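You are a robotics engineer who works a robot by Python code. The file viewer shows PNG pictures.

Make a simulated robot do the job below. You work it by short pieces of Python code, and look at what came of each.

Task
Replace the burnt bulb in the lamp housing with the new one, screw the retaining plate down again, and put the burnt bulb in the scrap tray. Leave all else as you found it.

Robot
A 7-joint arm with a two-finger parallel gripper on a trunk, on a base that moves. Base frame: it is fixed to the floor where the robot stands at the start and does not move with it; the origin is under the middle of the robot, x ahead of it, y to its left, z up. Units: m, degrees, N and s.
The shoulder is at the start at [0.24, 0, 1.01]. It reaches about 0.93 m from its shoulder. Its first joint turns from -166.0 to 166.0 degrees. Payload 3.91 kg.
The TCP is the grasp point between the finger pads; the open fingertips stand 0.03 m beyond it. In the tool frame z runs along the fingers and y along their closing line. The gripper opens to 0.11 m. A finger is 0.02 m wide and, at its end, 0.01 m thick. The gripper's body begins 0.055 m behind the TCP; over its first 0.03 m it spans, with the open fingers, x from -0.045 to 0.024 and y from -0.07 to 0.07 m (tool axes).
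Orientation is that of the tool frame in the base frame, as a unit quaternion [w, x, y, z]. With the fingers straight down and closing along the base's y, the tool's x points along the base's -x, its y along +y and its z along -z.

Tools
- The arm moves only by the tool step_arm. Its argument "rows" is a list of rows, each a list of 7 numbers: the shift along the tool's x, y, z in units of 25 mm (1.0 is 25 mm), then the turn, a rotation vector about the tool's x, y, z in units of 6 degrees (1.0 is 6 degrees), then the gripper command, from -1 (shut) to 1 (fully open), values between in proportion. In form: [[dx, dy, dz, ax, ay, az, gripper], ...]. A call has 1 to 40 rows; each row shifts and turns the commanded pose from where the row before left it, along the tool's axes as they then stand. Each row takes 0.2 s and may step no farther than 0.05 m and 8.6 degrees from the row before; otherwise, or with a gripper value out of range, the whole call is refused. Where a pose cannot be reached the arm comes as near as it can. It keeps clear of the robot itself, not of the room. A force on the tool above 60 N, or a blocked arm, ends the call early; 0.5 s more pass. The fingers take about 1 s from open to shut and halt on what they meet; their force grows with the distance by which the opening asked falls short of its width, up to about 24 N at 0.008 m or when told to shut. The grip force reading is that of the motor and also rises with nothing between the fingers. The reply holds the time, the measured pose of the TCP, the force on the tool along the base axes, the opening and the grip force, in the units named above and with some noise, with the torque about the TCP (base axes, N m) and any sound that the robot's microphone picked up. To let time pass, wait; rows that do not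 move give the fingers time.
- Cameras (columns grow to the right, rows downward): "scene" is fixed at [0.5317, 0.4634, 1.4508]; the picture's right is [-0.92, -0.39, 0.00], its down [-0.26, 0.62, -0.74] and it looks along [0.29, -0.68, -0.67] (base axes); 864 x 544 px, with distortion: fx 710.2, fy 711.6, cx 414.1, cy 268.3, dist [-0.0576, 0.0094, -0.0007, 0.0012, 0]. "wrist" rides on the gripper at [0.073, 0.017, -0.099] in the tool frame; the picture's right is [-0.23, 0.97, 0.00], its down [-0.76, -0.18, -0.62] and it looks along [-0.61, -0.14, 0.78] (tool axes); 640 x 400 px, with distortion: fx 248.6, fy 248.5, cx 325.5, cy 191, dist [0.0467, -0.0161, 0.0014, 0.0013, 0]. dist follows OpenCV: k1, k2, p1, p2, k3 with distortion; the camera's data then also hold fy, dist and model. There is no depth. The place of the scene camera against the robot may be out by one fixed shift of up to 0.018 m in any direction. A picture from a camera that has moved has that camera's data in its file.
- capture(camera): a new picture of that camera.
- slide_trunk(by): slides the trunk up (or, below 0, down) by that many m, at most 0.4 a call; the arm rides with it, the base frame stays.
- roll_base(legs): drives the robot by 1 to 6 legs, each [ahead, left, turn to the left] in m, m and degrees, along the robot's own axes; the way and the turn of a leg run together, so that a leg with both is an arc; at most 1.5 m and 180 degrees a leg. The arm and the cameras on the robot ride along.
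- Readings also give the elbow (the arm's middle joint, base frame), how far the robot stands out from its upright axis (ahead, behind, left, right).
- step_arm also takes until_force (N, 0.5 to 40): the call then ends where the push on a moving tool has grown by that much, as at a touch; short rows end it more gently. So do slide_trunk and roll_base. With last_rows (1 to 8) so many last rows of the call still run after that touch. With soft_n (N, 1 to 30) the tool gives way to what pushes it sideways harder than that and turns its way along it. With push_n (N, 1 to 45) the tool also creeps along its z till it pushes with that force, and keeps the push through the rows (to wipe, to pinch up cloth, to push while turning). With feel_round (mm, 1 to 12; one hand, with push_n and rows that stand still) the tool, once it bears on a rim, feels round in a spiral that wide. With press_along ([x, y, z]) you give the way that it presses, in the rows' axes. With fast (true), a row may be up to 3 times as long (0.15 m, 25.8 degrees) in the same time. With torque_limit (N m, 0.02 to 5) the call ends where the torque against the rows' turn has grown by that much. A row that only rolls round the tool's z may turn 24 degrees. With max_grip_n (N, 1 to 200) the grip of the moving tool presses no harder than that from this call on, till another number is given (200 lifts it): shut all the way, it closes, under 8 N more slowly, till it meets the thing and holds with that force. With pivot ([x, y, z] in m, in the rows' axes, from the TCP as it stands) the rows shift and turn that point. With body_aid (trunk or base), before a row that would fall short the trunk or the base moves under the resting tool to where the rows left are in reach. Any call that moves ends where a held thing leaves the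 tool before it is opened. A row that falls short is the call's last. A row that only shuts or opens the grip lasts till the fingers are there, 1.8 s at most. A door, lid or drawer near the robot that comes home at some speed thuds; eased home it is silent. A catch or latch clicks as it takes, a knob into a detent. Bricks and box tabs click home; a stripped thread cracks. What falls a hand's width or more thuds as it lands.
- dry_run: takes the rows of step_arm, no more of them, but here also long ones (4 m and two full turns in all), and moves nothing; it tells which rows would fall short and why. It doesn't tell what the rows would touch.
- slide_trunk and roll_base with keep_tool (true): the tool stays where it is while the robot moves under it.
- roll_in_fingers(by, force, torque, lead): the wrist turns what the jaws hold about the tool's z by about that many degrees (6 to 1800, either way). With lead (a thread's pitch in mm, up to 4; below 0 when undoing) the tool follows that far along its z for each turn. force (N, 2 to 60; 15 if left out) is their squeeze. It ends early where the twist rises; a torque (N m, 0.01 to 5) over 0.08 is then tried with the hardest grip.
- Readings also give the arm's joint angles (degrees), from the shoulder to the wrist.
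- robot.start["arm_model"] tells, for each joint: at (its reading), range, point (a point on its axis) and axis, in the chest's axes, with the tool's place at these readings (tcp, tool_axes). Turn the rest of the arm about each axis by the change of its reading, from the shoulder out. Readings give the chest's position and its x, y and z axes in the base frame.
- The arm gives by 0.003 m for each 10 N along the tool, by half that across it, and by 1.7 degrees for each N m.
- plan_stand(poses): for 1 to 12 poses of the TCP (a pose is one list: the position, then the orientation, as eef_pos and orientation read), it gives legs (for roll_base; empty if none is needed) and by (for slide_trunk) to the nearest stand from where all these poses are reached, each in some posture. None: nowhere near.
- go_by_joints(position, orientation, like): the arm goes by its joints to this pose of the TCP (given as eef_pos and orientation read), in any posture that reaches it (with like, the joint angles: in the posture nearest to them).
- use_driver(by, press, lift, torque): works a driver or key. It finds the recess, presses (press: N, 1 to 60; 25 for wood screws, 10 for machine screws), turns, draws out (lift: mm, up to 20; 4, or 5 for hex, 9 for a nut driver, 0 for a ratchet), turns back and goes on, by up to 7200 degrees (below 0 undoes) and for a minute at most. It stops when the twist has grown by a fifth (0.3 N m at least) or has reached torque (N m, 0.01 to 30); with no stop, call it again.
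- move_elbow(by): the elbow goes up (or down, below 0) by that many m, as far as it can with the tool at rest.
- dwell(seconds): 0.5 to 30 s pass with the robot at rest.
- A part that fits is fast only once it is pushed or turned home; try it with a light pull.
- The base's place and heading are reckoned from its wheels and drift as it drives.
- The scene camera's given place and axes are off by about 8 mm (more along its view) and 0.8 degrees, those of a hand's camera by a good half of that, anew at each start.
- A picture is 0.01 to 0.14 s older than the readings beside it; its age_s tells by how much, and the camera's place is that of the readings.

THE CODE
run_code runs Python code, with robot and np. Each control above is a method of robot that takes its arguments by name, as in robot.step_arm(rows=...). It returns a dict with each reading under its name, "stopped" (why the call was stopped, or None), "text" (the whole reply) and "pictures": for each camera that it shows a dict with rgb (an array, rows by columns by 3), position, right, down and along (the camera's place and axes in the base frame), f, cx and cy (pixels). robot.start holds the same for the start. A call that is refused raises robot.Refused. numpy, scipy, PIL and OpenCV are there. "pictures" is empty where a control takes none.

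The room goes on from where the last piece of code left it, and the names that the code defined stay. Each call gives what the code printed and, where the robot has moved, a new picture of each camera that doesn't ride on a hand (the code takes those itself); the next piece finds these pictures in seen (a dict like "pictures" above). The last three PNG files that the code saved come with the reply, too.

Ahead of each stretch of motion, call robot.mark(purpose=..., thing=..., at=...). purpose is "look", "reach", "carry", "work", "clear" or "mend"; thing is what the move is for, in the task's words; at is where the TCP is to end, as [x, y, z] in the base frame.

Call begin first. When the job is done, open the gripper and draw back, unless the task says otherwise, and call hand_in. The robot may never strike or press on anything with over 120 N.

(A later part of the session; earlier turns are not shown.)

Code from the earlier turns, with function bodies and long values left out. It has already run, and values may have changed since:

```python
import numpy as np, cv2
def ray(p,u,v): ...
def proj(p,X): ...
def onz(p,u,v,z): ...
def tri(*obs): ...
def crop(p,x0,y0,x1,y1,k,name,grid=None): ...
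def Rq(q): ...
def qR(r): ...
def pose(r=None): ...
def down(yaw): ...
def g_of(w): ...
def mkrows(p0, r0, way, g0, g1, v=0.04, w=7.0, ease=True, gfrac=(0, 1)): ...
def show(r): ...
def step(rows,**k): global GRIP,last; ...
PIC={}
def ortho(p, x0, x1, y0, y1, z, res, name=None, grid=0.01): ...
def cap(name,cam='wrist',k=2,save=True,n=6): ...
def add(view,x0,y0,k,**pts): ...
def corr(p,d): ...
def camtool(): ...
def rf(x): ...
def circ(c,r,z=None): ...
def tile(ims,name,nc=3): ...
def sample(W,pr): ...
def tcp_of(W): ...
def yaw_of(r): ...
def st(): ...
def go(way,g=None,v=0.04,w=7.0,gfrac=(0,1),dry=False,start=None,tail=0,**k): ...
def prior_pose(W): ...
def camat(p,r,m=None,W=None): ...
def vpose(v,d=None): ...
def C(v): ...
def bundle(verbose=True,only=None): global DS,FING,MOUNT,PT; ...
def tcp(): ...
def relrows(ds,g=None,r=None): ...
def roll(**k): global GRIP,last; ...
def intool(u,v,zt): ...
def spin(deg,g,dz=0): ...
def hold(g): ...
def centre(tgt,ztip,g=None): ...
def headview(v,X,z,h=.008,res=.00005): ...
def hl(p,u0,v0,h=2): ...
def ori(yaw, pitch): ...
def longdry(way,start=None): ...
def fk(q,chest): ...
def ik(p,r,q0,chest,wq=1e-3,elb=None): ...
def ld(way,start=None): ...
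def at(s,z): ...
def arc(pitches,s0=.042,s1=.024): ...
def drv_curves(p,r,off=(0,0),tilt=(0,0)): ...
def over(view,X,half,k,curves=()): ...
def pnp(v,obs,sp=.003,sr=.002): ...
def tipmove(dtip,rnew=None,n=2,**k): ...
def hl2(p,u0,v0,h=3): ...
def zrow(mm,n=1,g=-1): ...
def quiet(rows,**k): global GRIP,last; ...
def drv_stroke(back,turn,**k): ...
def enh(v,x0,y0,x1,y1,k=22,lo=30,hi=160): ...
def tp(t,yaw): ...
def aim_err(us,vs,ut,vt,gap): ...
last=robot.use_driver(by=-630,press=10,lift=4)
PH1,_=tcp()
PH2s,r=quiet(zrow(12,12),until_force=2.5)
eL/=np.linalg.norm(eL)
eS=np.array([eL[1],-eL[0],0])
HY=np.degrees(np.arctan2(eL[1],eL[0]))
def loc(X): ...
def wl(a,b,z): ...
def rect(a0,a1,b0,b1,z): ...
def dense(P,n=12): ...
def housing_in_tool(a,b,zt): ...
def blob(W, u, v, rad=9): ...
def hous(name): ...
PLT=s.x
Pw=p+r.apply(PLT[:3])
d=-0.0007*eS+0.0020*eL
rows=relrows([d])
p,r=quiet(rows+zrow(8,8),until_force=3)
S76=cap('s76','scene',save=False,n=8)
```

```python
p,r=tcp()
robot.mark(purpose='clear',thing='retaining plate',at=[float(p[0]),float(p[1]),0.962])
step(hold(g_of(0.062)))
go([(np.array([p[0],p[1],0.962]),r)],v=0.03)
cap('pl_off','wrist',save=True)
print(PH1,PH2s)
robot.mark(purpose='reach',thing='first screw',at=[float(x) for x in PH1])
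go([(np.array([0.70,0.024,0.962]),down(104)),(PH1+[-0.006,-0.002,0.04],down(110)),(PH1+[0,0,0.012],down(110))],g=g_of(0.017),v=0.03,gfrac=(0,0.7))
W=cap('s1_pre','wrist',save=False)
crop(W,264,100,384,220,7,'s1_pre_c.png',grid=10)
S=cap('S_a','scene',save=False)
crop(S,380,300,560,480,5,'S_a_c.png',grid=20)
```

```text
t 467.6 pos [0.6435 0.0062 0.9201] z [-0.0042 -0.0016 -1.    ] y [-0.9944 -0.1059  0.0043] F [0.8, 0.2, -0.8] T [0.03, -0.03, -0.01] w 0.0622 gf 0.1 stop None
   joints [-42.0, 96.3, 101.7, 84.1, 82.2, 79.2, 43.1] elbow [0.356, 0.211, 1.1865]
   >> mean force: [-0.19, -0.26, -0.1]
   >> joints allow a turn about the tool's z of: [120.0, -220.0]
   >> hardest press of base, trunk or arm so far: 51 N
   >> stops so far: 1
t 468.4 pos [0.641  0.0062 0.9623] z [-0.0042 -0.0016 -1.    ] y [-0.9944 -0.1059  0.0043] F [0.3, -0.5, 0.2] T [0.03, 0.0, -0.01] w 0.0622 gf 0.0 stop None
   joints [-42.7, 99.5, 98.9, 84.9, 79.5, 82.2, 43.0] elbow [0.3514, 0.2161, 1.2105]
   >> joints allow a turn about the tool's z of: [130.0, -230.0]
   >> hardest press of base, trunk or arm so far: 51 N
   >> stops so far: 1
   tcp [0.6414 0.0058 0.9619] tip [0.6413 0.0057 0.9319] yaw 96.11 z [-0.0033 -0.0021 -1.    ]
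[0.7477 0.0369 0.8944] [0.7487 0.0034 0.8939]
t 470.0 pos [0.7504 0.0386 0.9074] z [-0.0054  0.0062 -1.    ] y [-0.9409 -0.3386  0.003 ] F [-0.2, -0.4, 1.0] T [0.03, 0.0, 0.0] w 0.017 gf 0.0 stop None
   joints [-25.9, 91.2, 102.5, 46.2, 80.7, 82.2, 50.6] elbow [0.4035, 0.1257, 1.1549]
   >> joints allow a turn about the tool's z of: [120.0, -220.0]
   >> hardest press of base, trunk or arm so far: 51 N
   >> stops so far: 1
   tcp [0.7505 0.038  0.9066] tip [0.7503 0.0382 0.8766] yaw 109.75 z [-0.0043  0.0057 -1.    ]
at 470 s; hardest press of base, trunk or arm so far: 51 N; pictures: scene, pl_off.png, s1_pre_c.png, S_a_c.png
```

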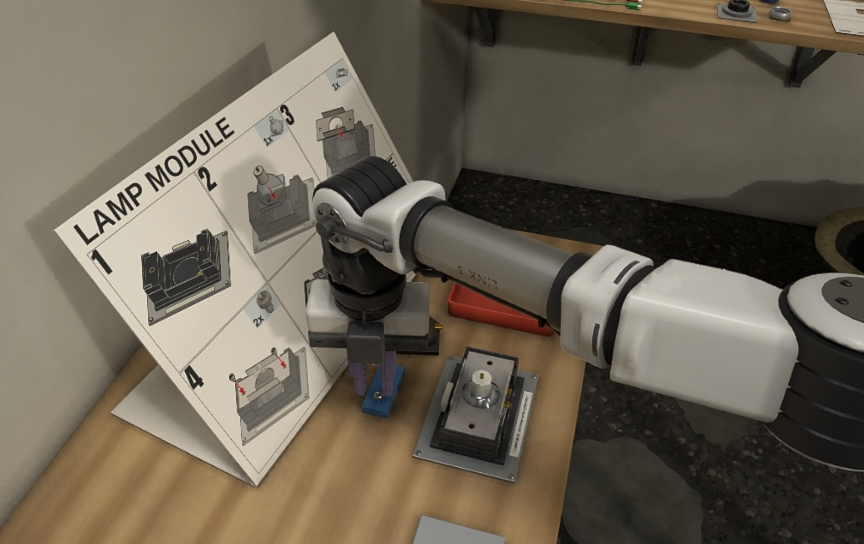

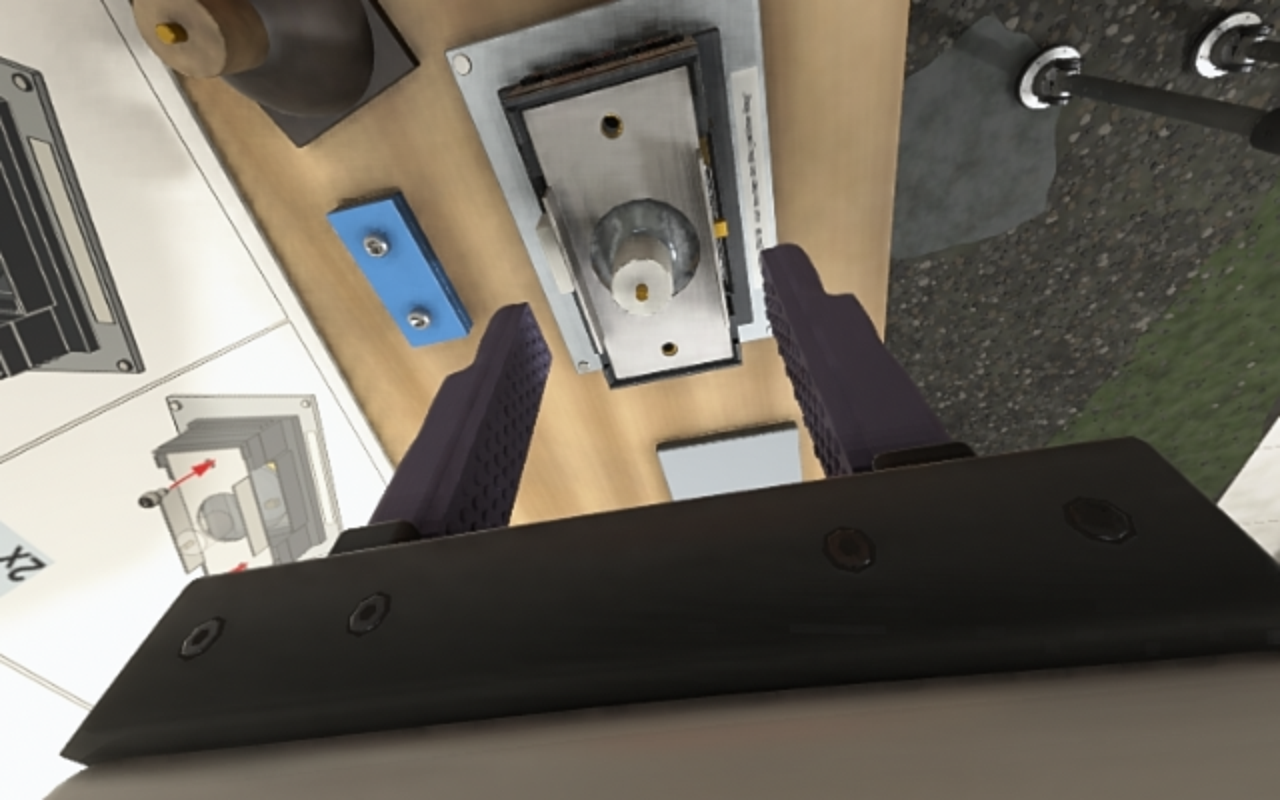

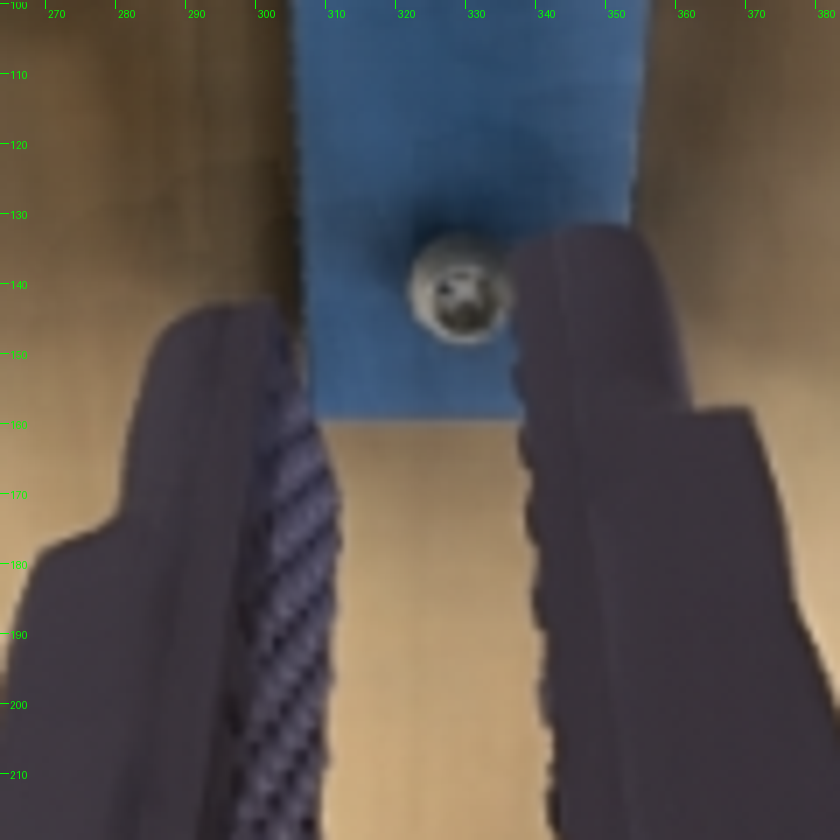

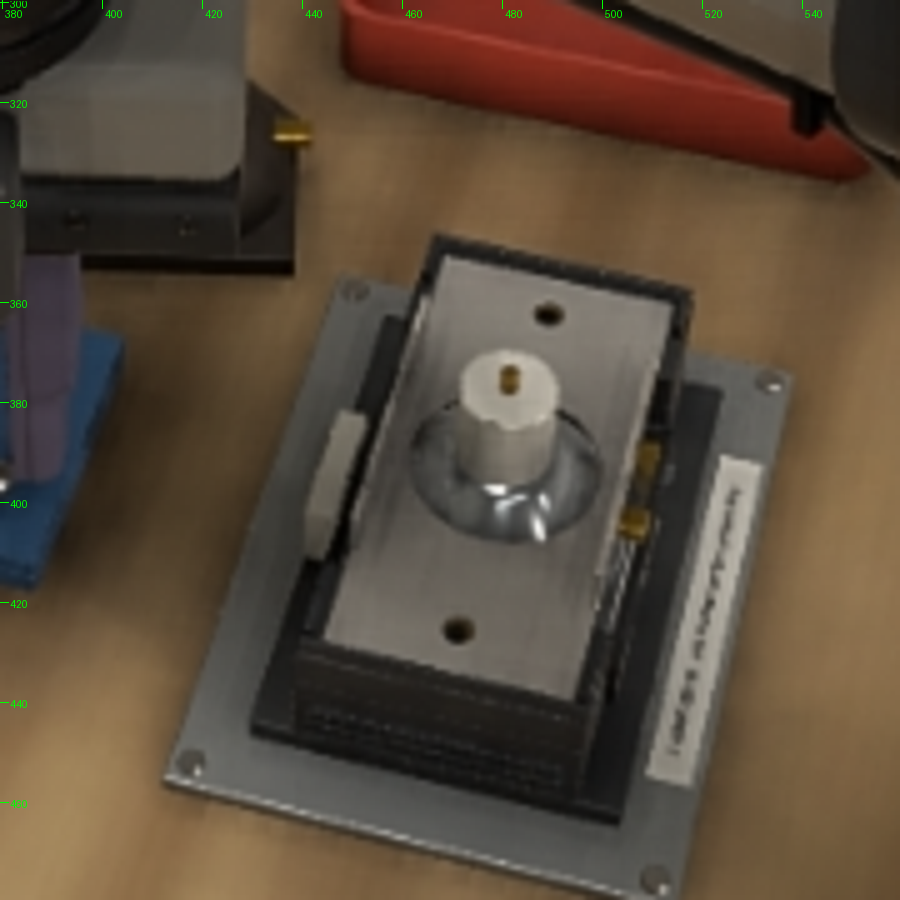

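```python
p,r=tcp()
for zt in (0.866,0.867,0.868):
    q=intool(329.7,142.3,p[2]-zt); print(zt,q,p+r.apply(q))
print(intool(323.7,155.7,0.027), intool(323.7,147,0.0377))
```

```text
0.866 [0.0003 0.0036 0.0406] [0.747  0.0367 0.866 ]
0.867 [0.0008 0.0037 0.0396] [0.7471 0.0362 0.867 ]
0.868 [0.0013 0.0038 0.0386] [0.7471 0.0357 0.868 ]
[ 0.0001 -0.      0.027 ] [-0.0004 -0.0002  0.0377]
at 470 s; hardest press of base, trunk or arm so far: 51 N; pictures: none, as the robot has not moved
```

```python
tgt=np.array([0.7474,0.0365,0.8936])
go([(np.array([0.7478,0.0366,0.900]),down(110)),(tgt,down(110))],v=0.005,until_force=4)
W=cap('s1_at','wrist',save=False)
crop(W,284,120,364,200,10,'s1_at_c.png',grid=10)
```

```text
t 471.2 pos [0.747  0.0361 0.8939] z [ 0.0016 -0.0011 -1.    ] y [-0.9394 -0.3427 -0.0011] F [0.4, 0.9, -0.4] T [-0.01, 0.0, -0.02] w 0.017 gf 0.2 stop None
   joints [-26.7, 90.4, 102.7, 47.8, 81.0, 80.7, 49.3] elbow [0.401, 0.1301, 1.1489]
   >> joints allow a turn about the tool's z of: [120.0, -220.0]
   >> hardest press of base, trunk or arm so far: 51 N
   >> stops so far: 1
   tcp [0.7471 0.0358 0.8938] tip [0.7472 0.0358 0.8638] yaw 110.11 z [ 0.0019 -0.0021 -1.    ]
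at 471 s; hardest press of base, trunk or arm so far: 51 N; pictures: scene, s1_at_c.png
```

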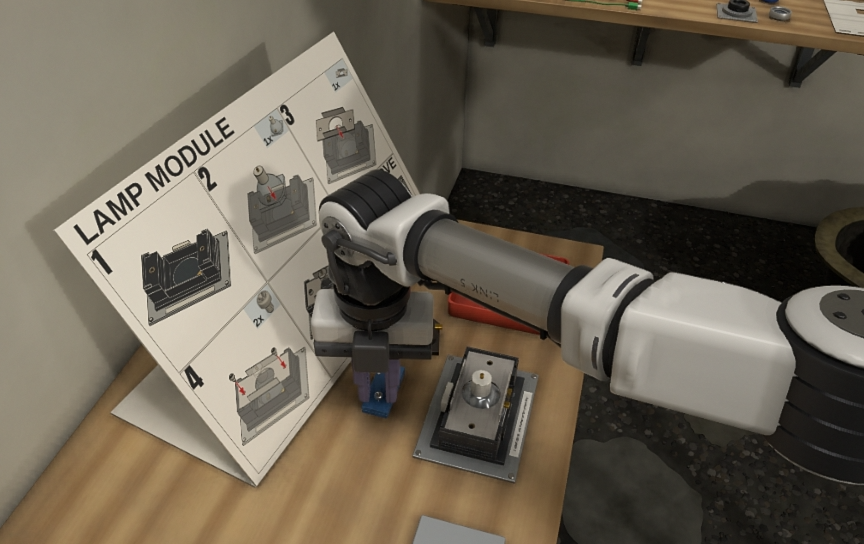

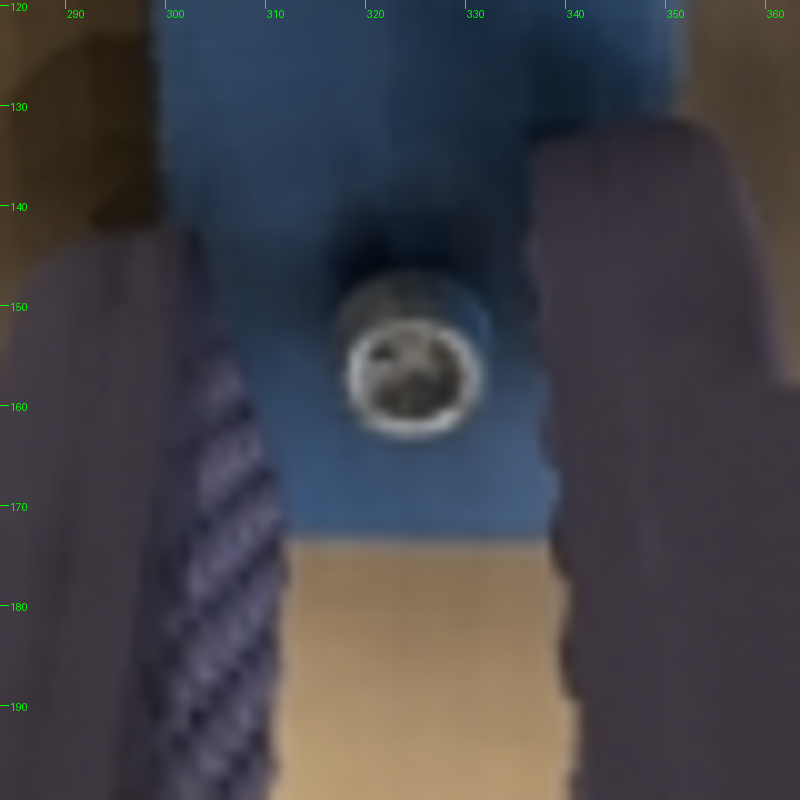

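```python
quiet(hold(-1))
p,r=tcp()
A=np.array([0.6394,0.0515,0.934])
robot.mark(purpose='carry',thing='first screw to the left hole of the plate',at=[0.6394,0.0515,0.922])
go([(p+[0,0,0.012],r)],v=0.012)
W=cap('s1_up','wrist',save=False)
crop(W,284,120,364,200,10,'s1_up_c.png',grid=10)
print(last['width'])
if 0.006<last['width']<0.0095:
    go([(p+[-0.005,0.002,0.04],r),(np.array([0.70,0.052,0.95]),down(112)),(A+[0.004,0.001,0.012],down(115)),(A,down(115))],v=0.025)
    W=cap('s1_A','wrist',save=False)
    crop(W,284,110,364,190,10,'s1_A_c.png',grid=10)
    S=cap('S_b','scene',save=False)
    crop(S,440,380,510,450,12,'S_b_c.png',grid=10)
```

```text
t 472.0 tcp [0.7476 0.0372 0.8943] yaw 110 F [0.1, -0.7, -1.2] Tz -0.01 w 0.0077 23.6 j2 90.4  []
t 472.8 pos [0.7473 0.037  0.9058] z [ 0.0016 -0.0011 -1.    ] y [-0.9394 -0.3427 -0.0011] F [0.5, -0.5, -0.4] T [0.02, 0.03, -0.01] w 0.0078 gf 24.1 stop None
   joints [-26.8, 91.3, 102.4, 48.1, 80.7, 81.6, 49.2] elbow [0.3987, 0.1289, 1.1558]
   >> joints allow a turn about the tool's z of: [120.0, -220.0]
   >> hardest press of base, trunk or arm so far: 51 N
   >> stops so far: 1
   tcp [0.7475 0.0366 0.9057] tip [0.7476 0.0365 0.8757] yaw 110.10 z [ 0.0021 -0.0008 -1.    ]
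0.0078
t 474.6 pos [0.6399 0.0515 0.9338] z [-0.0011 -0.0017 -1.    ] y [-0.907  -0.4212  0.0017] F [0.1, 0.8, -0.7] T [0.03, 0.04, -0.01] w 0.0078 gf 23.9 stop None
   joints [-46.8, 98.0, 101.5, 85.0, 80.8, 79.3, 28.4] elbow [0.3337, 0.2363, 1.1992]
   >> joints allow a turn about the tool's z of: [140.0, -210.0]
   >> hardest press of base, trunk or arm so far: 51 N
   >> stops so far: 1
   tcp [0.6397 0.0511 0.9337] tip [0.6397 0.051  0.9037] yaw 114.94 z [-0.0002 -0.0024 -1.    ]
at 475 s; hardest press of base, trunk or arm so far: 51 N; pictures: scene, s1_up_c.png, s1_A_c.png, S_b_c.png
```

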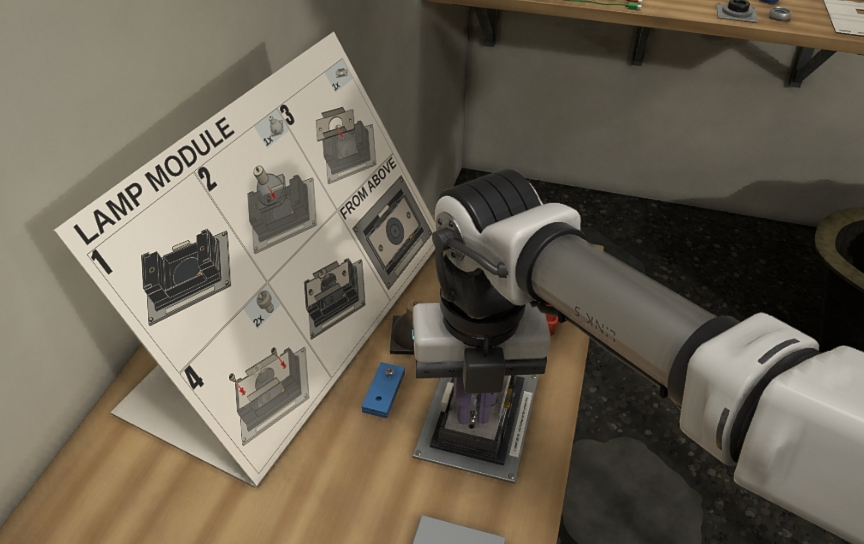

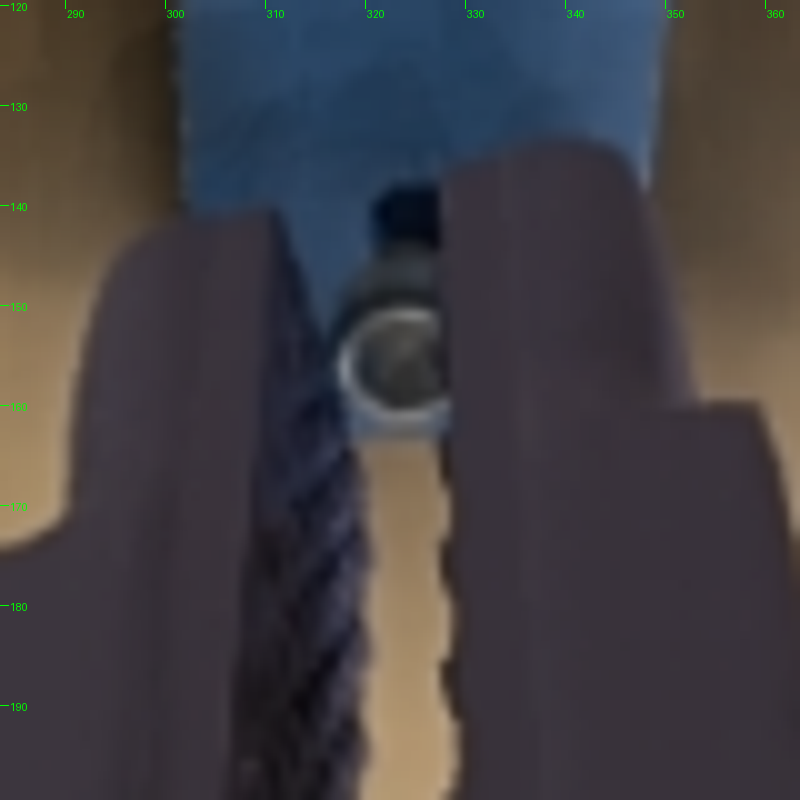

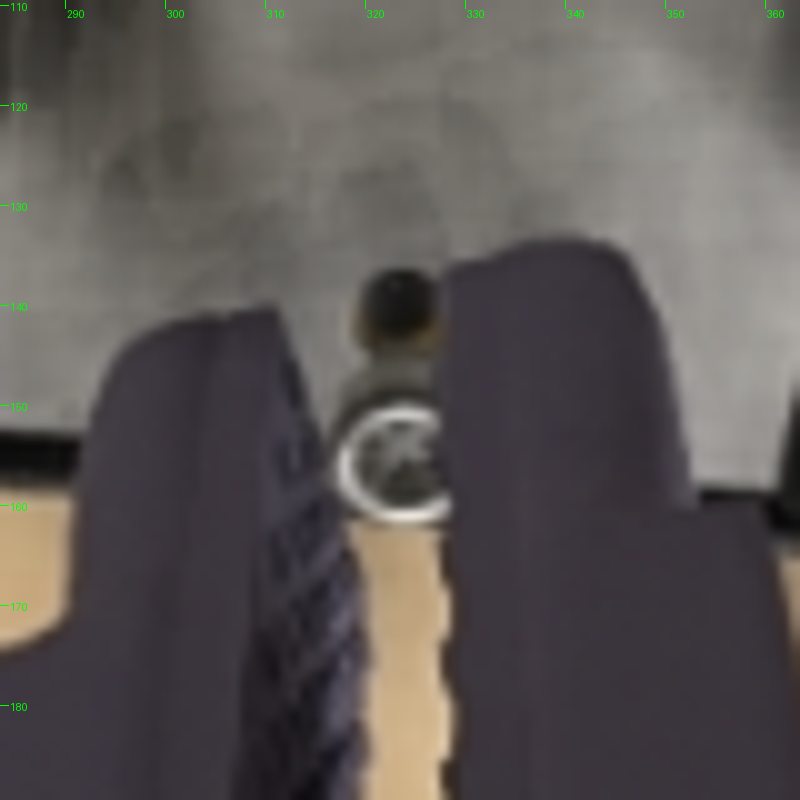

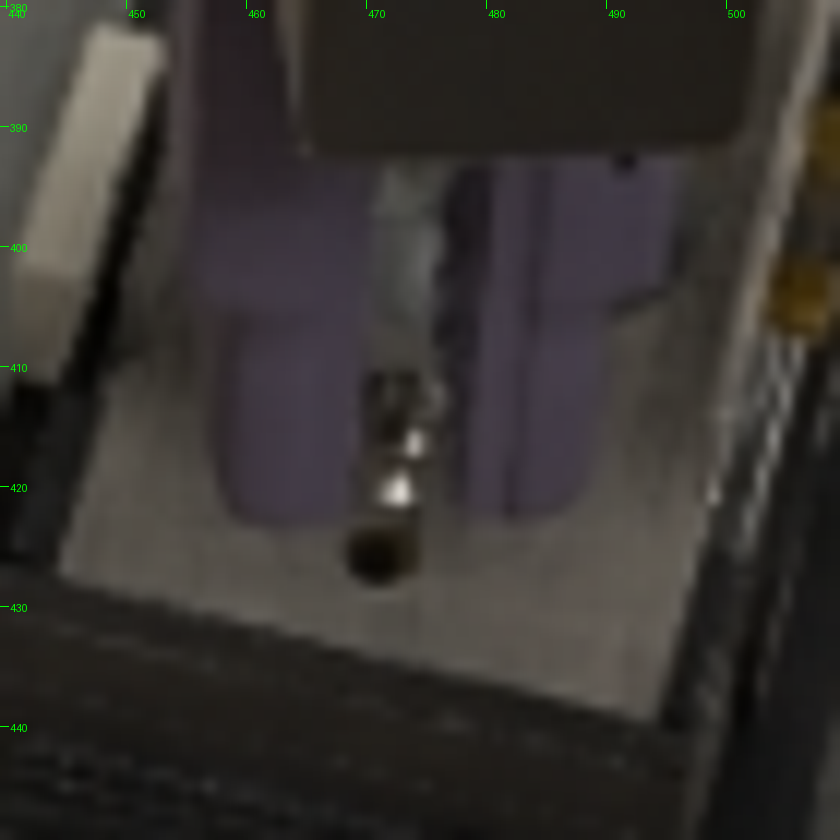

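```python
p,r=tcp()
qi=intool(323.4,139.6,p[2]-0.8855); qp=intool(323.2,140.7,p[2]-0.887); qs=intool(323.9,155.5,0.027)
print(qi,qp,qs)
print(p+r.apply(qi),p+r.apply(qp),p+r.apply(qs+[0,0,0.0107]))
```

```text
[-0.0009 -0.0005  0.0482] [-0.0009 -0.0006  0.0467] [0.0002 0.0001 0.027 ]
[0.6398 0.052  0.8855] [0.6399 0.052  0.887 ] [0.6397 0.0508 0.896 ]
at 475 s; hardest press of base, trunk or arm so far: 51 N; pictures: none, as the robot has not moved
```

```python
rows=[[-0.0007/.025,-0.0004/.025,0.005/.025,0,0,0,-1]]+zrow(8,4)
p,r=quiet(rows,until_force=2.5)
W=cap('s1_in','wrist',save=False)
crop(W,284,110,364,190,10,'s1_in_c.png',grid=10)
S=cap('S_c','scene',save=False)
crop(S,440,380,510,450,12,'S_c_c.png',grid=10)
print(last['text'])
```

```text
t 476.3 tcp [0.6392 0.0523 0.9226] yaw 115 F [0.3, 0.1, 0.3] Tz 0.01 w 0.0078 24.1 j2 97.2 stopped in row 5: the force on the tool changed by as much a []
time_s: 476.3
eef_pos: [0.6393, 0.0521, 0.9229]
orientation: [0.0, 0.843, -0.538, 0.001]
ft_force: [0.3, 0.1, 0.3]
wrist_torque: [0.0, 0.0, 0.01]
width: 0.0078
gripper_force: 24.1
joint angles: [-46.8, 97.2, 102.3, 84.9, 81.5, 78.5, 28.4]
elbow: [0.3355, 0.2371, 1.193]
joints allow a turn about the tool's z of: [140.0, -210.0]
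trunk travel left (down, up): [-0.672, 0.011]
robot x, y, heading: [-0.1799, 0.0031, 0.0]
stands out: [0.877, 0.34, 0.34, 0.34]
chest position: [-0.0368, -0.0017, 1.1561]
chest axes: [[1.0, -0.0023, 0.0], [0.0023, 1.0, 0.0], [0.0, 0.0, 1.0]]
hardest press of base, trunk or arm so far: 51 N
stops so far: 1
stopped in row 5: the force on the tool changed by as much as was asked; the commanded pose now lies on the row's line, as far along as the tool got
at 476 s; hardest press of base, trunk or arm so far: 51 N; pictures: scene, s1_in_c.png, S_c_c.png
```

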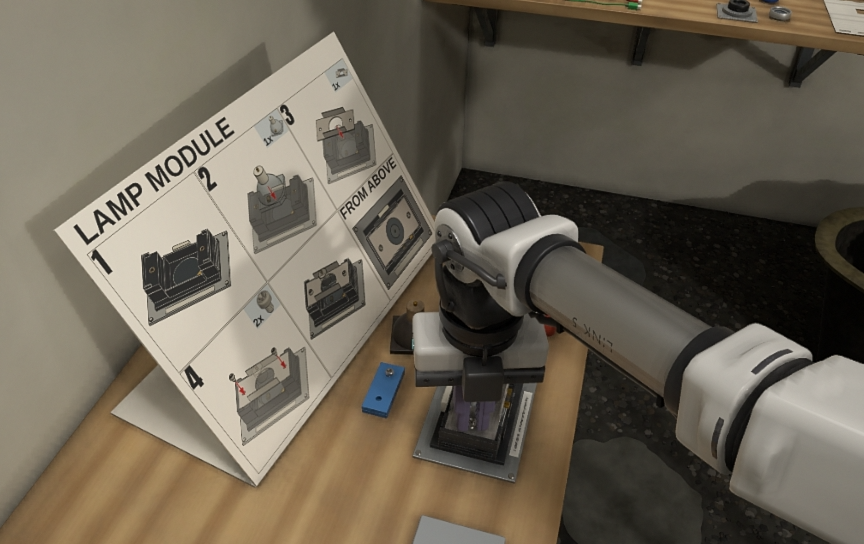

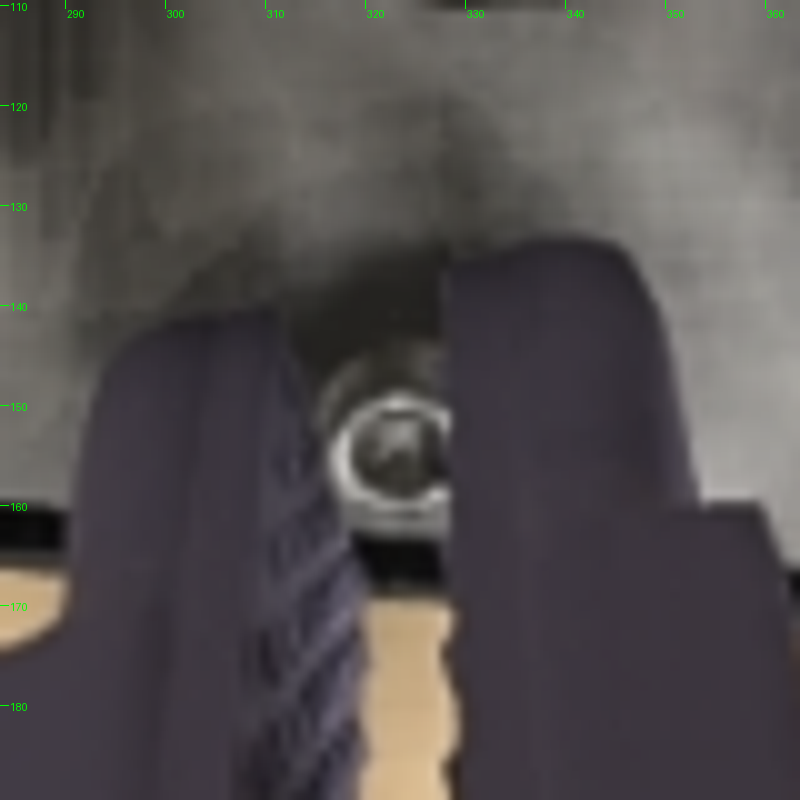

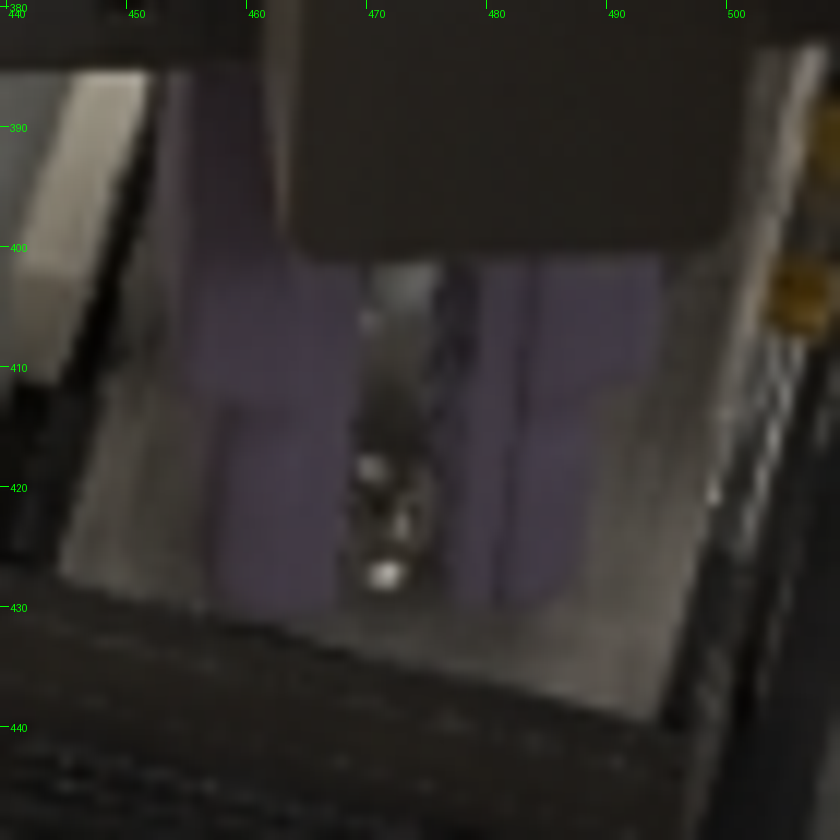

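```python
for k,v in PIC.items():
    t=v.get('tcp')
    if t is not None:
        try:
            print(k,'scene' if v['f']>500 else 'wrist',np.round(t[0],4),'%.0f'%(yaw_of(t[1])%360),v.get('width'))
        except Exception as e: print(k,e)
```

```text
w1 wrist [0.6092 0.0289 1.0297] 0 None
w2 wrist [0.5779 0.1846 1.1331] 24 None
w2b wrist [0.5779 0.1846 1.1331] 24 0.1099
w3 wrist [0.6327 0.0515 0.9844] 96 0.024
w0 wrist [ 0.4521 -0.2416  1.0792] 0 None
s3 scene [0.6327 0.0515 0.9844] 96 0.024
w4 wrist [0.641  0.0537 0.9373] 51 0.0153
w5 wrist [0.6371 0.0508 0.9206] 51 0.0153
w6 wrist [0.6386 0.0516 0.9198] 51 0.0072
w7 wrist [0.6387 0.0513 0.9198] 69 0.0073
w8 wrist [0.64   0.0503 0.9213] 169 0.0
w9 wrist [0.6389 0.0505 0.9225] 96 0.0163
s9 scene [0.6389 0.0505 0.9225] 96 0.0163
w10 wrist [0.6389 0.0466 0.9166] 96 0.0163
wa wrist [0.6391 0.046  0.9174] 96 0.0079
wb wrist [0.6421 0.0483 0.9176] 115 0.0079
w11 wrist [0.6375 0.0506 0.9202] 10 0.0159
w12 wrist [0.6389 0.0533 0.9208] 30 0.0084
w13 wrist [0.6393 0.053  0.9208] 174 0.0083
s14 scene [0.6389 0.0529 0.9213] 106 0.0159
w14 wrist [0.6389 0.0529 0.9213] 106 0.0159
s15 scene [0.6385 0.0523 1.07  ] 106 0.0159
w16 wrist [0.8295 0.2712 1.0106] 6 0.0596
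w17 wrist [0.9255 0.2804 0.9027] 6 0.0518
w18 wrist [0.9334 0.2835 0.886 ] 6 0.0325
w19 wrist [0.9262 0.2826 0.9098] 6 0.0325
w20 wrist [0.6838 0.2741 0.9984] 12 0.0325
w21 wrist [0.5515 0.2527 0.9108] 173 0.0325
w22 wrist [0.5559 0.2545 0.887 ] 173 0.0458
w23 wrist [0.5415 0.2558 0.878 ] 173 0.0458
w24 wrist [0.5373 0.2553 0.8684] 173 0.0458
w25 wrist [0.5374 0.2563 0.8656] 173 0.0332
w26 wrist [0.6373 0.0545 1.0879] 130 0.0331
s26 scene [0.6373 0.0545 1.0879] 130 0.0331
w27 wrist [0.6399 0.0527 1.0711] 130 0.0331
s27 scene [0.6399 0.0527 1.0711] 130 0.0331
w28 wrist [0.6402 0.0522 1.0654] 81 0.0331
s28 scene [0.6402 0.0522 1.0654] 81 0.0331
s29 scene [0.6395 0.0512 1.0646] 262 0.0331
s30 scene [0.64   0.0535 1.0655] 261 0.0331
s31 scene [0.6402 0.0507 1.0676] 262 0.0329
w32 wrist [ 0.6488 -0.0322  1.0738] 130 0.0329
s32 scene [ 0.6488 -0.0322  1.0738] 130 0.0329
w33 wrist [ 0.642  -0.0265  1.0649] 130 0.0329
s33 scene [ 0.642  -0.0265  1.0649] 130 0.0329
w34 wrist [ 0.6504 -0.0351  1.0625] 130 0.0329
s34 scene [ 0.6504 -0.0351  1.0625] 130 0.0329
w35 wrist [ 0.6491 -0.0319  1.0704] 130 0.0333
s35 scene [ 0.6491 -0.0319  1.0704] 130 0.0333
w36 wrist [ 0.6476 -0.0312  1.0696] 281 0.0333
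s36 scene [ 0.6476 -0.0312  1.0696] 281 0.0333
w37 wrist [ 0.6474 -0.0315  1.0685] 101 0.0333
s37 scene [ 0.6474 -0.0315  1.0685] 101 0.0333
w38 wrist [ 0.6468 -0.0326  1.0728] 120 0.0333
s38 scene [ 0.6468 -0.0326  1.0728] 120 0.0333
w39 wrist [ 0.6479 -0.0316  1.0657] 264 0.0332
s39 scene [ 0.6479 -0.0316  1.0657] 264 0.0332
w40 wrist [0.5373 0.2571 0.8868] 173 0.0332
w41 wrist [0.5372 0.2561 0.8653] 173 0.0456
w42 wrist [0.6403 0.0514 0.9354] 125 0.0168
w43 wrist [0.6376 0.0513 0.9195] 125 0.0167
w44 wrist [0.6392 0.0521 0.927 ] 306 0.0077
s44 scene [0.6392 0.0521 0.927 ] 306 0.0077
w45 wrist [0.7466 0.0377 0.9134] 110 0.0077
s45 scene [0.7466 0.0377 0.9134] 110 0.0077
w46 wrist [0.7468 0.0362 0.9024] 110 0.0077
s46 scene [0.7468 0.0362 0.9024] 110 0.0077
w47 wrist [0.7473 0.0374 0.8945] 110 0.0077
s47 scene [0.7473 0.0374 0.8945] 110 0.0077
w48 wrist [0.7473 0.0373 0.8945] 110 0.0163
w49 wrist [ 0.648  -0.0327  0.9324] 125 0.0163
s49 scene [ 0.648  -0.0327  0.9324] 125 0.0163
w50 wrist [ 0.6461 -0.0308  0.9208] 125 0.0163
w51 wrist [ 0.649  -0.0317  0.9283] 306 0.0075
s51 scene [ 0.649  -0.0317  0.9283] 306 0.0075
w52 wrist [0.7506 0.0031 0.9068] 110 0.0075
s52 scene [0.7506 0.0031 0.9068] 110 0.0075
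w53 wrist [0.75   0.0039 0.9022] 110 0.0075
w54 wrist [0.7478 0.0037 0.8945] 110 0.0165
w55 wrist [0.645  0.01   0.9409] 96 0.064
w56 wrist [0.6441 0.012  0.9173] 96 0.0492
w57 wrist [0.6446 0.0102 0.9584] 96 0.0492
w58 wrist [0.7233 0.1504 0.8818] 96 0.0491
w59 wrist [0.7233 0.1504 0.8817] 96 0.0622
w60 wrist [0.6435 0.0101 0.9577] 6 0.0382
s60 scene [0.6435 0.0101 0.9577] 6 0.0382
w61 wrist [0.6425 0.009  0.926 ] 6 0.0382
w62 wrist [0.642  0.0097 0.9282] 6 0.019
w63 wrist [0.642  0.0101 0.9768] 6 0.019
s63 scene [0.642  0.0101 0.9768] 6 0.019
s64 scene [ 0.7464 -0.0692  0.9316] 20 0.019
w64 wrist [ 0.7464 -0.0692  0.9316] 20 0.019
w65 wrist [0.6064 0.1723 0.9586] 95 0.0378
w66 wrist [0.6103 0.1707 0.9274] 93 0.0378
w67 wrist [0.6445 0.0113 0.96  ] 7 0.019
s67 scene [0.6445 0.0113 0.96  ] 7 0.019
w68 wrist [0.6421 0.0112 0.9447] 6 0.019
w69 wrist [0.6431 0.0093 0.9438] 6 0.019
w70 wrist [0.6432 0.0109 0.9304] 6 0.019
w71 wrist [0.6431 0.0108 0.9303] 6 0.038
w72 wrist [0.7227 0.1506 0.9013] 97 0.0638
s72 scene [0.7227 0.1506 0.9013] 97 0.0638
w73 wrist [0.723  0.1449 0.8836] 96 0.0494
w74 wrist [0.6437 0.011  0.9551] 96 0.0494
s74 scene [0.6437 0.011  0.9551] 96 0.0494
w75 wrist [0.6455 0.0045 0.9253] 96 0.0494
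s75 scene [0.6455 0.0045 0.9253] 96 0.0494
w76 wrist [0.6436 0.0062 0.9202] 96 0.0494
s76 scene [0.6436 0.0062 0.9202] 96 0.0494
pl_off wrist [0.641  0.0062 0.9623] 96 0.0622
s1_pre wrist [0.7504 0.0386 0.9074] 110 0.017
S_a scene [0.7504 0.0386 0.9074] 110 0.017
s1_at wrist [0.747  0.0361 0.8939] 110 0.017
s1_up wrist [0.7473 0.037  0.9058] 110 0.0078
s1_A wrist [0.6399 0.0515 0.9338] 115 0.0078
S_b scene [0.6399 0.0515 0.9338] 115 0.0078
s1_in wrist [0.6393 0.0521 0.9229] 115 0.0078
S_c scene [0.6393 0.0521 0.9229] 115 0.0078
at 476 s; hardest press of base, trunk or arm so far: 51 N; pictures: none, as the robot has not moved
```

```python
robot.mark(purpose='work',thing='first screw: start it by the fingers',at=[0.6393,0.052,0.9205])
quiet(zrow(0.8))
roll(by=540,force=15,lead=0.8)
print(last['text'])
W=cap('s1_r1','wrist',save=False)
crop(W,284,110,364,190,10,'s1_r1_c.png',grid=10)
S=cap('S_d','scene',save=False)
crop(S,440,380,510,450,12,'S_d_c.png',grid=10)
```

```text
t 476.6 tcp [0.6392 0.0523 0.9226] yaw 115 F [3.0, 0.4, 0.4] Tz 0.0 w 0.0078 24.0 j2 97.2  []
t 512.2 pos [0.6398 0.0517 0.9208] z [ 0.0017 -0.0011 -1.    ] y [-0.9077 -0.4196 -0.0011] F [-0.3, -0.6, -0.6] T [0.0, 0.02, 0.02] w 0.0146 gf 0.1 stop None
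   joints [-46.5, 97.9, 103.3, 85.0, 80.8, 77.5, 28.6] elbow [0.3372, 0.2338, 1.1977]
   >> mean force: [-0.16, -0.01, 0.03]
   >> hardest press of base, trunk or arm so far: 51 N
   >> stops so far: 1
   >> fingers rolled: 540.0
   >> strokes: 5
   tcp [0.6399 0.0511 0.9212] tip [0.6399 0.0511 0.8912] yaw 114.74 z [ 0.0018 -0.0016 -1.    ]
time_s: 512.2
eef_pos: [0.6398, 0.0517, 0.9208]
orientation: [0.0, 0.843, -0.539, 0.001]
ft_force: [-0.3, -0.6, -0.6]
mean force: [-0.16, -0.01, 0.03]
wrist_torque: [0.0, 0.02, 0.02]
width: 0.0146
gripper_force: 0.1
joint angles: [-46.5, 97.9, 103.3, 85.0, 80.8, 77.5, 28.6]
elbow: [0.3372, 0.2338, 1.1977]
trunk travel left (down, up): [-0.672, 0.011]
robot x, y, heading: [-0.1799, 0.0031, 0.0]
stands out: [0.877, 0.34, 0.34, 0.34]
chest position: [-0.0368, -0.0017, 1.1562]
chest axes: [[1.0, -0.0023, 0.0], [0.0023, 1.0, 0.0], [0.0, 0.0, 1.0]]
hardest press of base, trunk or arm so far: 51 N
stops so far: 1
fingers rolled: 540.0
strokes: 5
at 512 s; hardest press of base, trunk or arm so far: 51 N; pictures: scene, s1_r1_c.png, S_d_c.png
```

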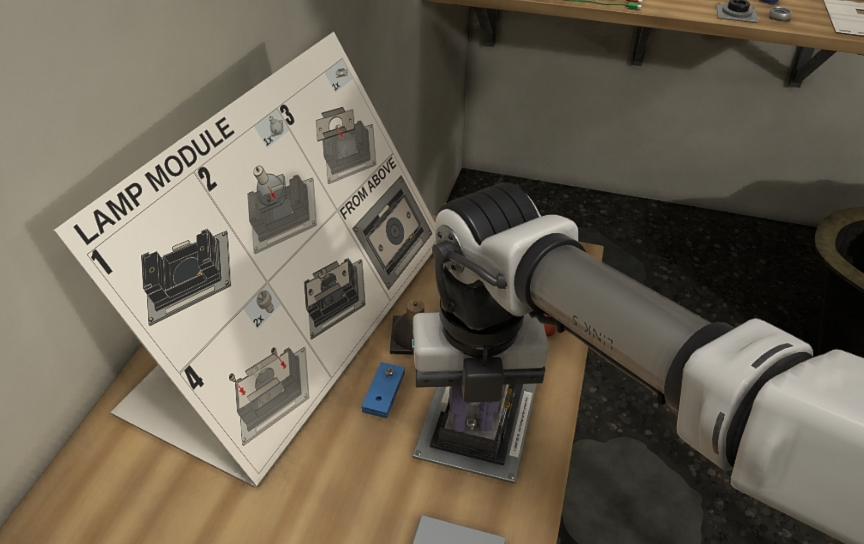

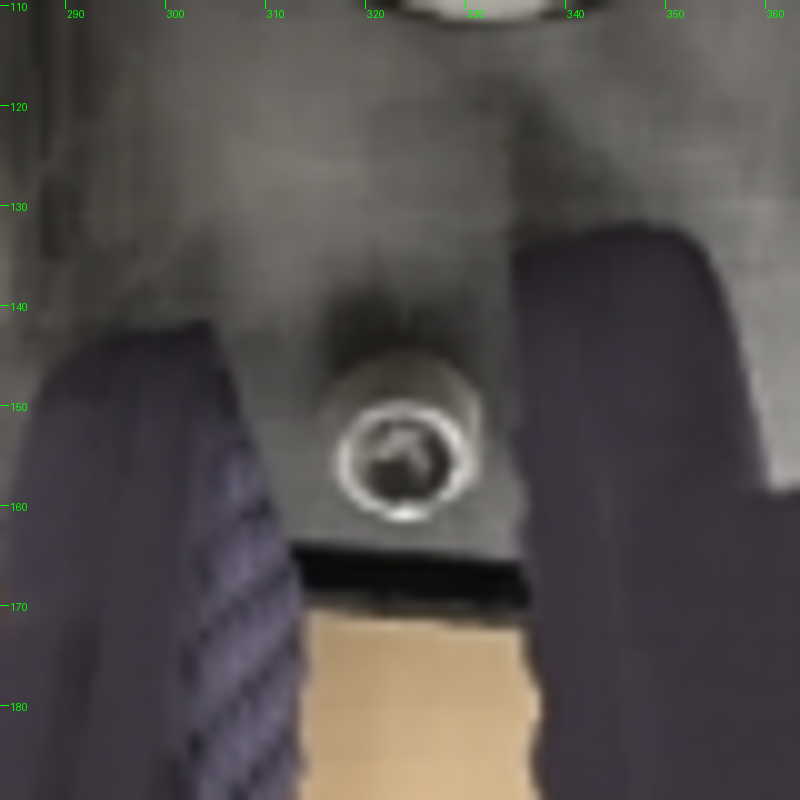

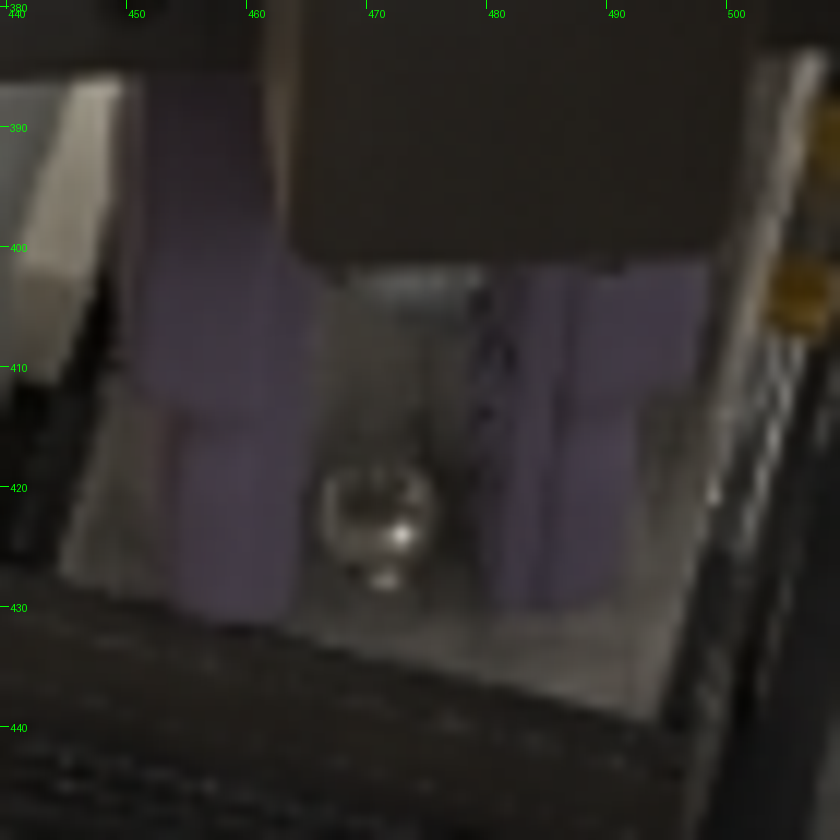

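```python
print(hl2(PIC['S_d'],473,424,2))
roll(by=720,force=15,lead=0.25)
W=cap('s1_r2','wrist',save=False)
crop(W,284,110,364,190,10,'s1_r2_c.png',grid=10)
S=cap('S_e','scene',save=False)
crop(S,440,380,510,450,12,'S_e_c.png',grid=10)
print(hl2(S,473,425,2))
```

```text
(np.float64(472.93), np.float64(424.15))
t 558.0 pos [0.6389 0.0519 0.9201] z [ 0.0133 -0.0015 -0.9999] y [-0.9118 -0.4106 -0.0116] F [-0.5, 0.3, -0.9] T [0.0, 0.01, 0.01] w 0.0146 gf 0.1 stop None
   joints [-46.8, 98.2, 103.7, 85.6, 81.0, 76.4, 28.7] elbow [0.3334, 0.2357, 1.2004]
   >> mean force: [0.2, 0.13, 0.0]
   >> hardest press of base, trunk or arm so far: 51 N
   >> stops so far: 1
   >> fingers rolled: 720.0
   >> strokes: 6
   tcp [0.639  0.0519 0.9198] tip [0.6394 0.0519 0.8898] yaw 114.27 z [ 0.0137 -0.0019 -0.9999]
(np.float64(472.82), np.float64(425.05))
at 558 s; hardest press of base, trunk or arm so far: 51 N; pictures: scene, s1_r2_c.png, S_e_c.png
```

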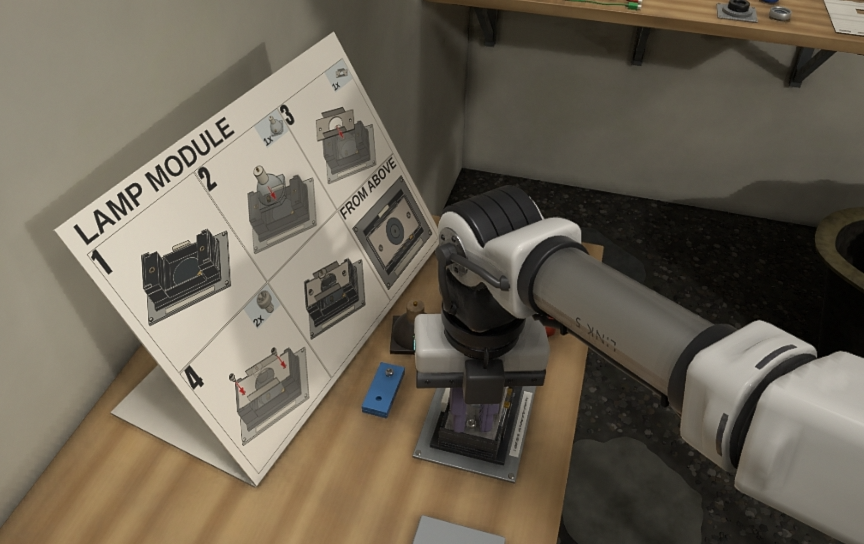

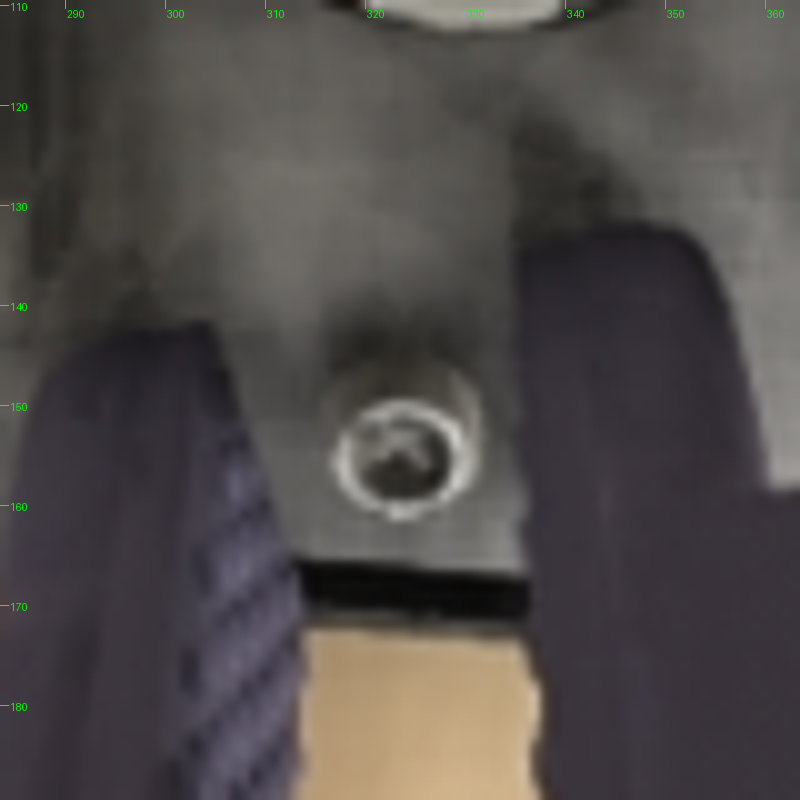

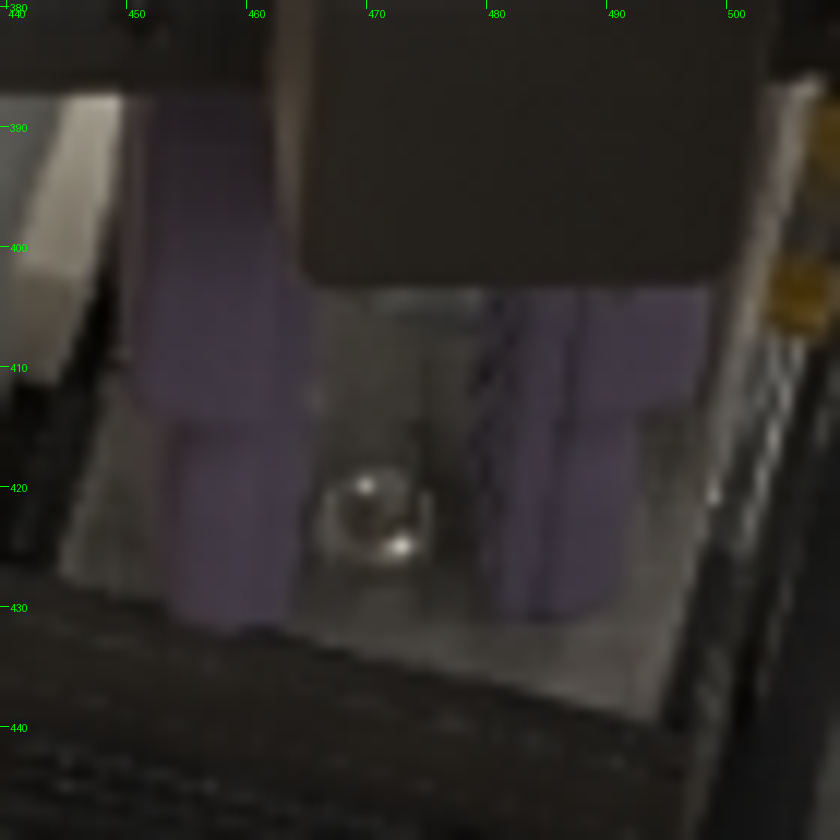

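```python
p,r=tcp()
robot.mark(purpose='reach',thing='second screw',at=[float(x) for x in PH2s])
go([(p+[0,0,0.018],down(114)),(np.array([0.665,0.05,0.952]),down(113)),(np.array([0.725,0.018,0.945]),down(111)),(PH2s+[-0.002,0.001,0.028],down(110)),(PH2s+[-0.0005,0,0.012],down(110))],g=g_of(0.018),v=0.025,gfrac=(0.2,0.7))
W=cap('s2_pre','wrist',save=False)
crop(W,284,110,364,190,10,'s2_pre_c.png',grid=10)
```

```text
t 560.1 pos [0.7483 0.003  0.9064] z [-0.0023 -0.0033 -1.    ] y [-0.939  -0.3438  0.0033] F [0.9, 0.1, 0.6] T [0.01, -0.01, 0.0] w 0.0191 gf 0.1 stop None
   joints [-23.8, 91.9, 103.6, 47.8, 79.3, 81.3, 46.8] elbow [0.4074, 0.1112, 1.1608]
   >> joints allow a turn about the tool's z of: [120.0, -220.0]
   >> hardest press of base, trunk or arm so far: 51 N
   >> stops so far: 1
   tcp [0.7489 0.003  0.9061] tip [0.7488 0.0029 0.8761] yaw 110.11 z [-0.0022 -0.0031 -1.    ]
at 560 s; hardest press of base, trunk or arm so far: 51 N; pictures: scene, s2_pre_c.png
```

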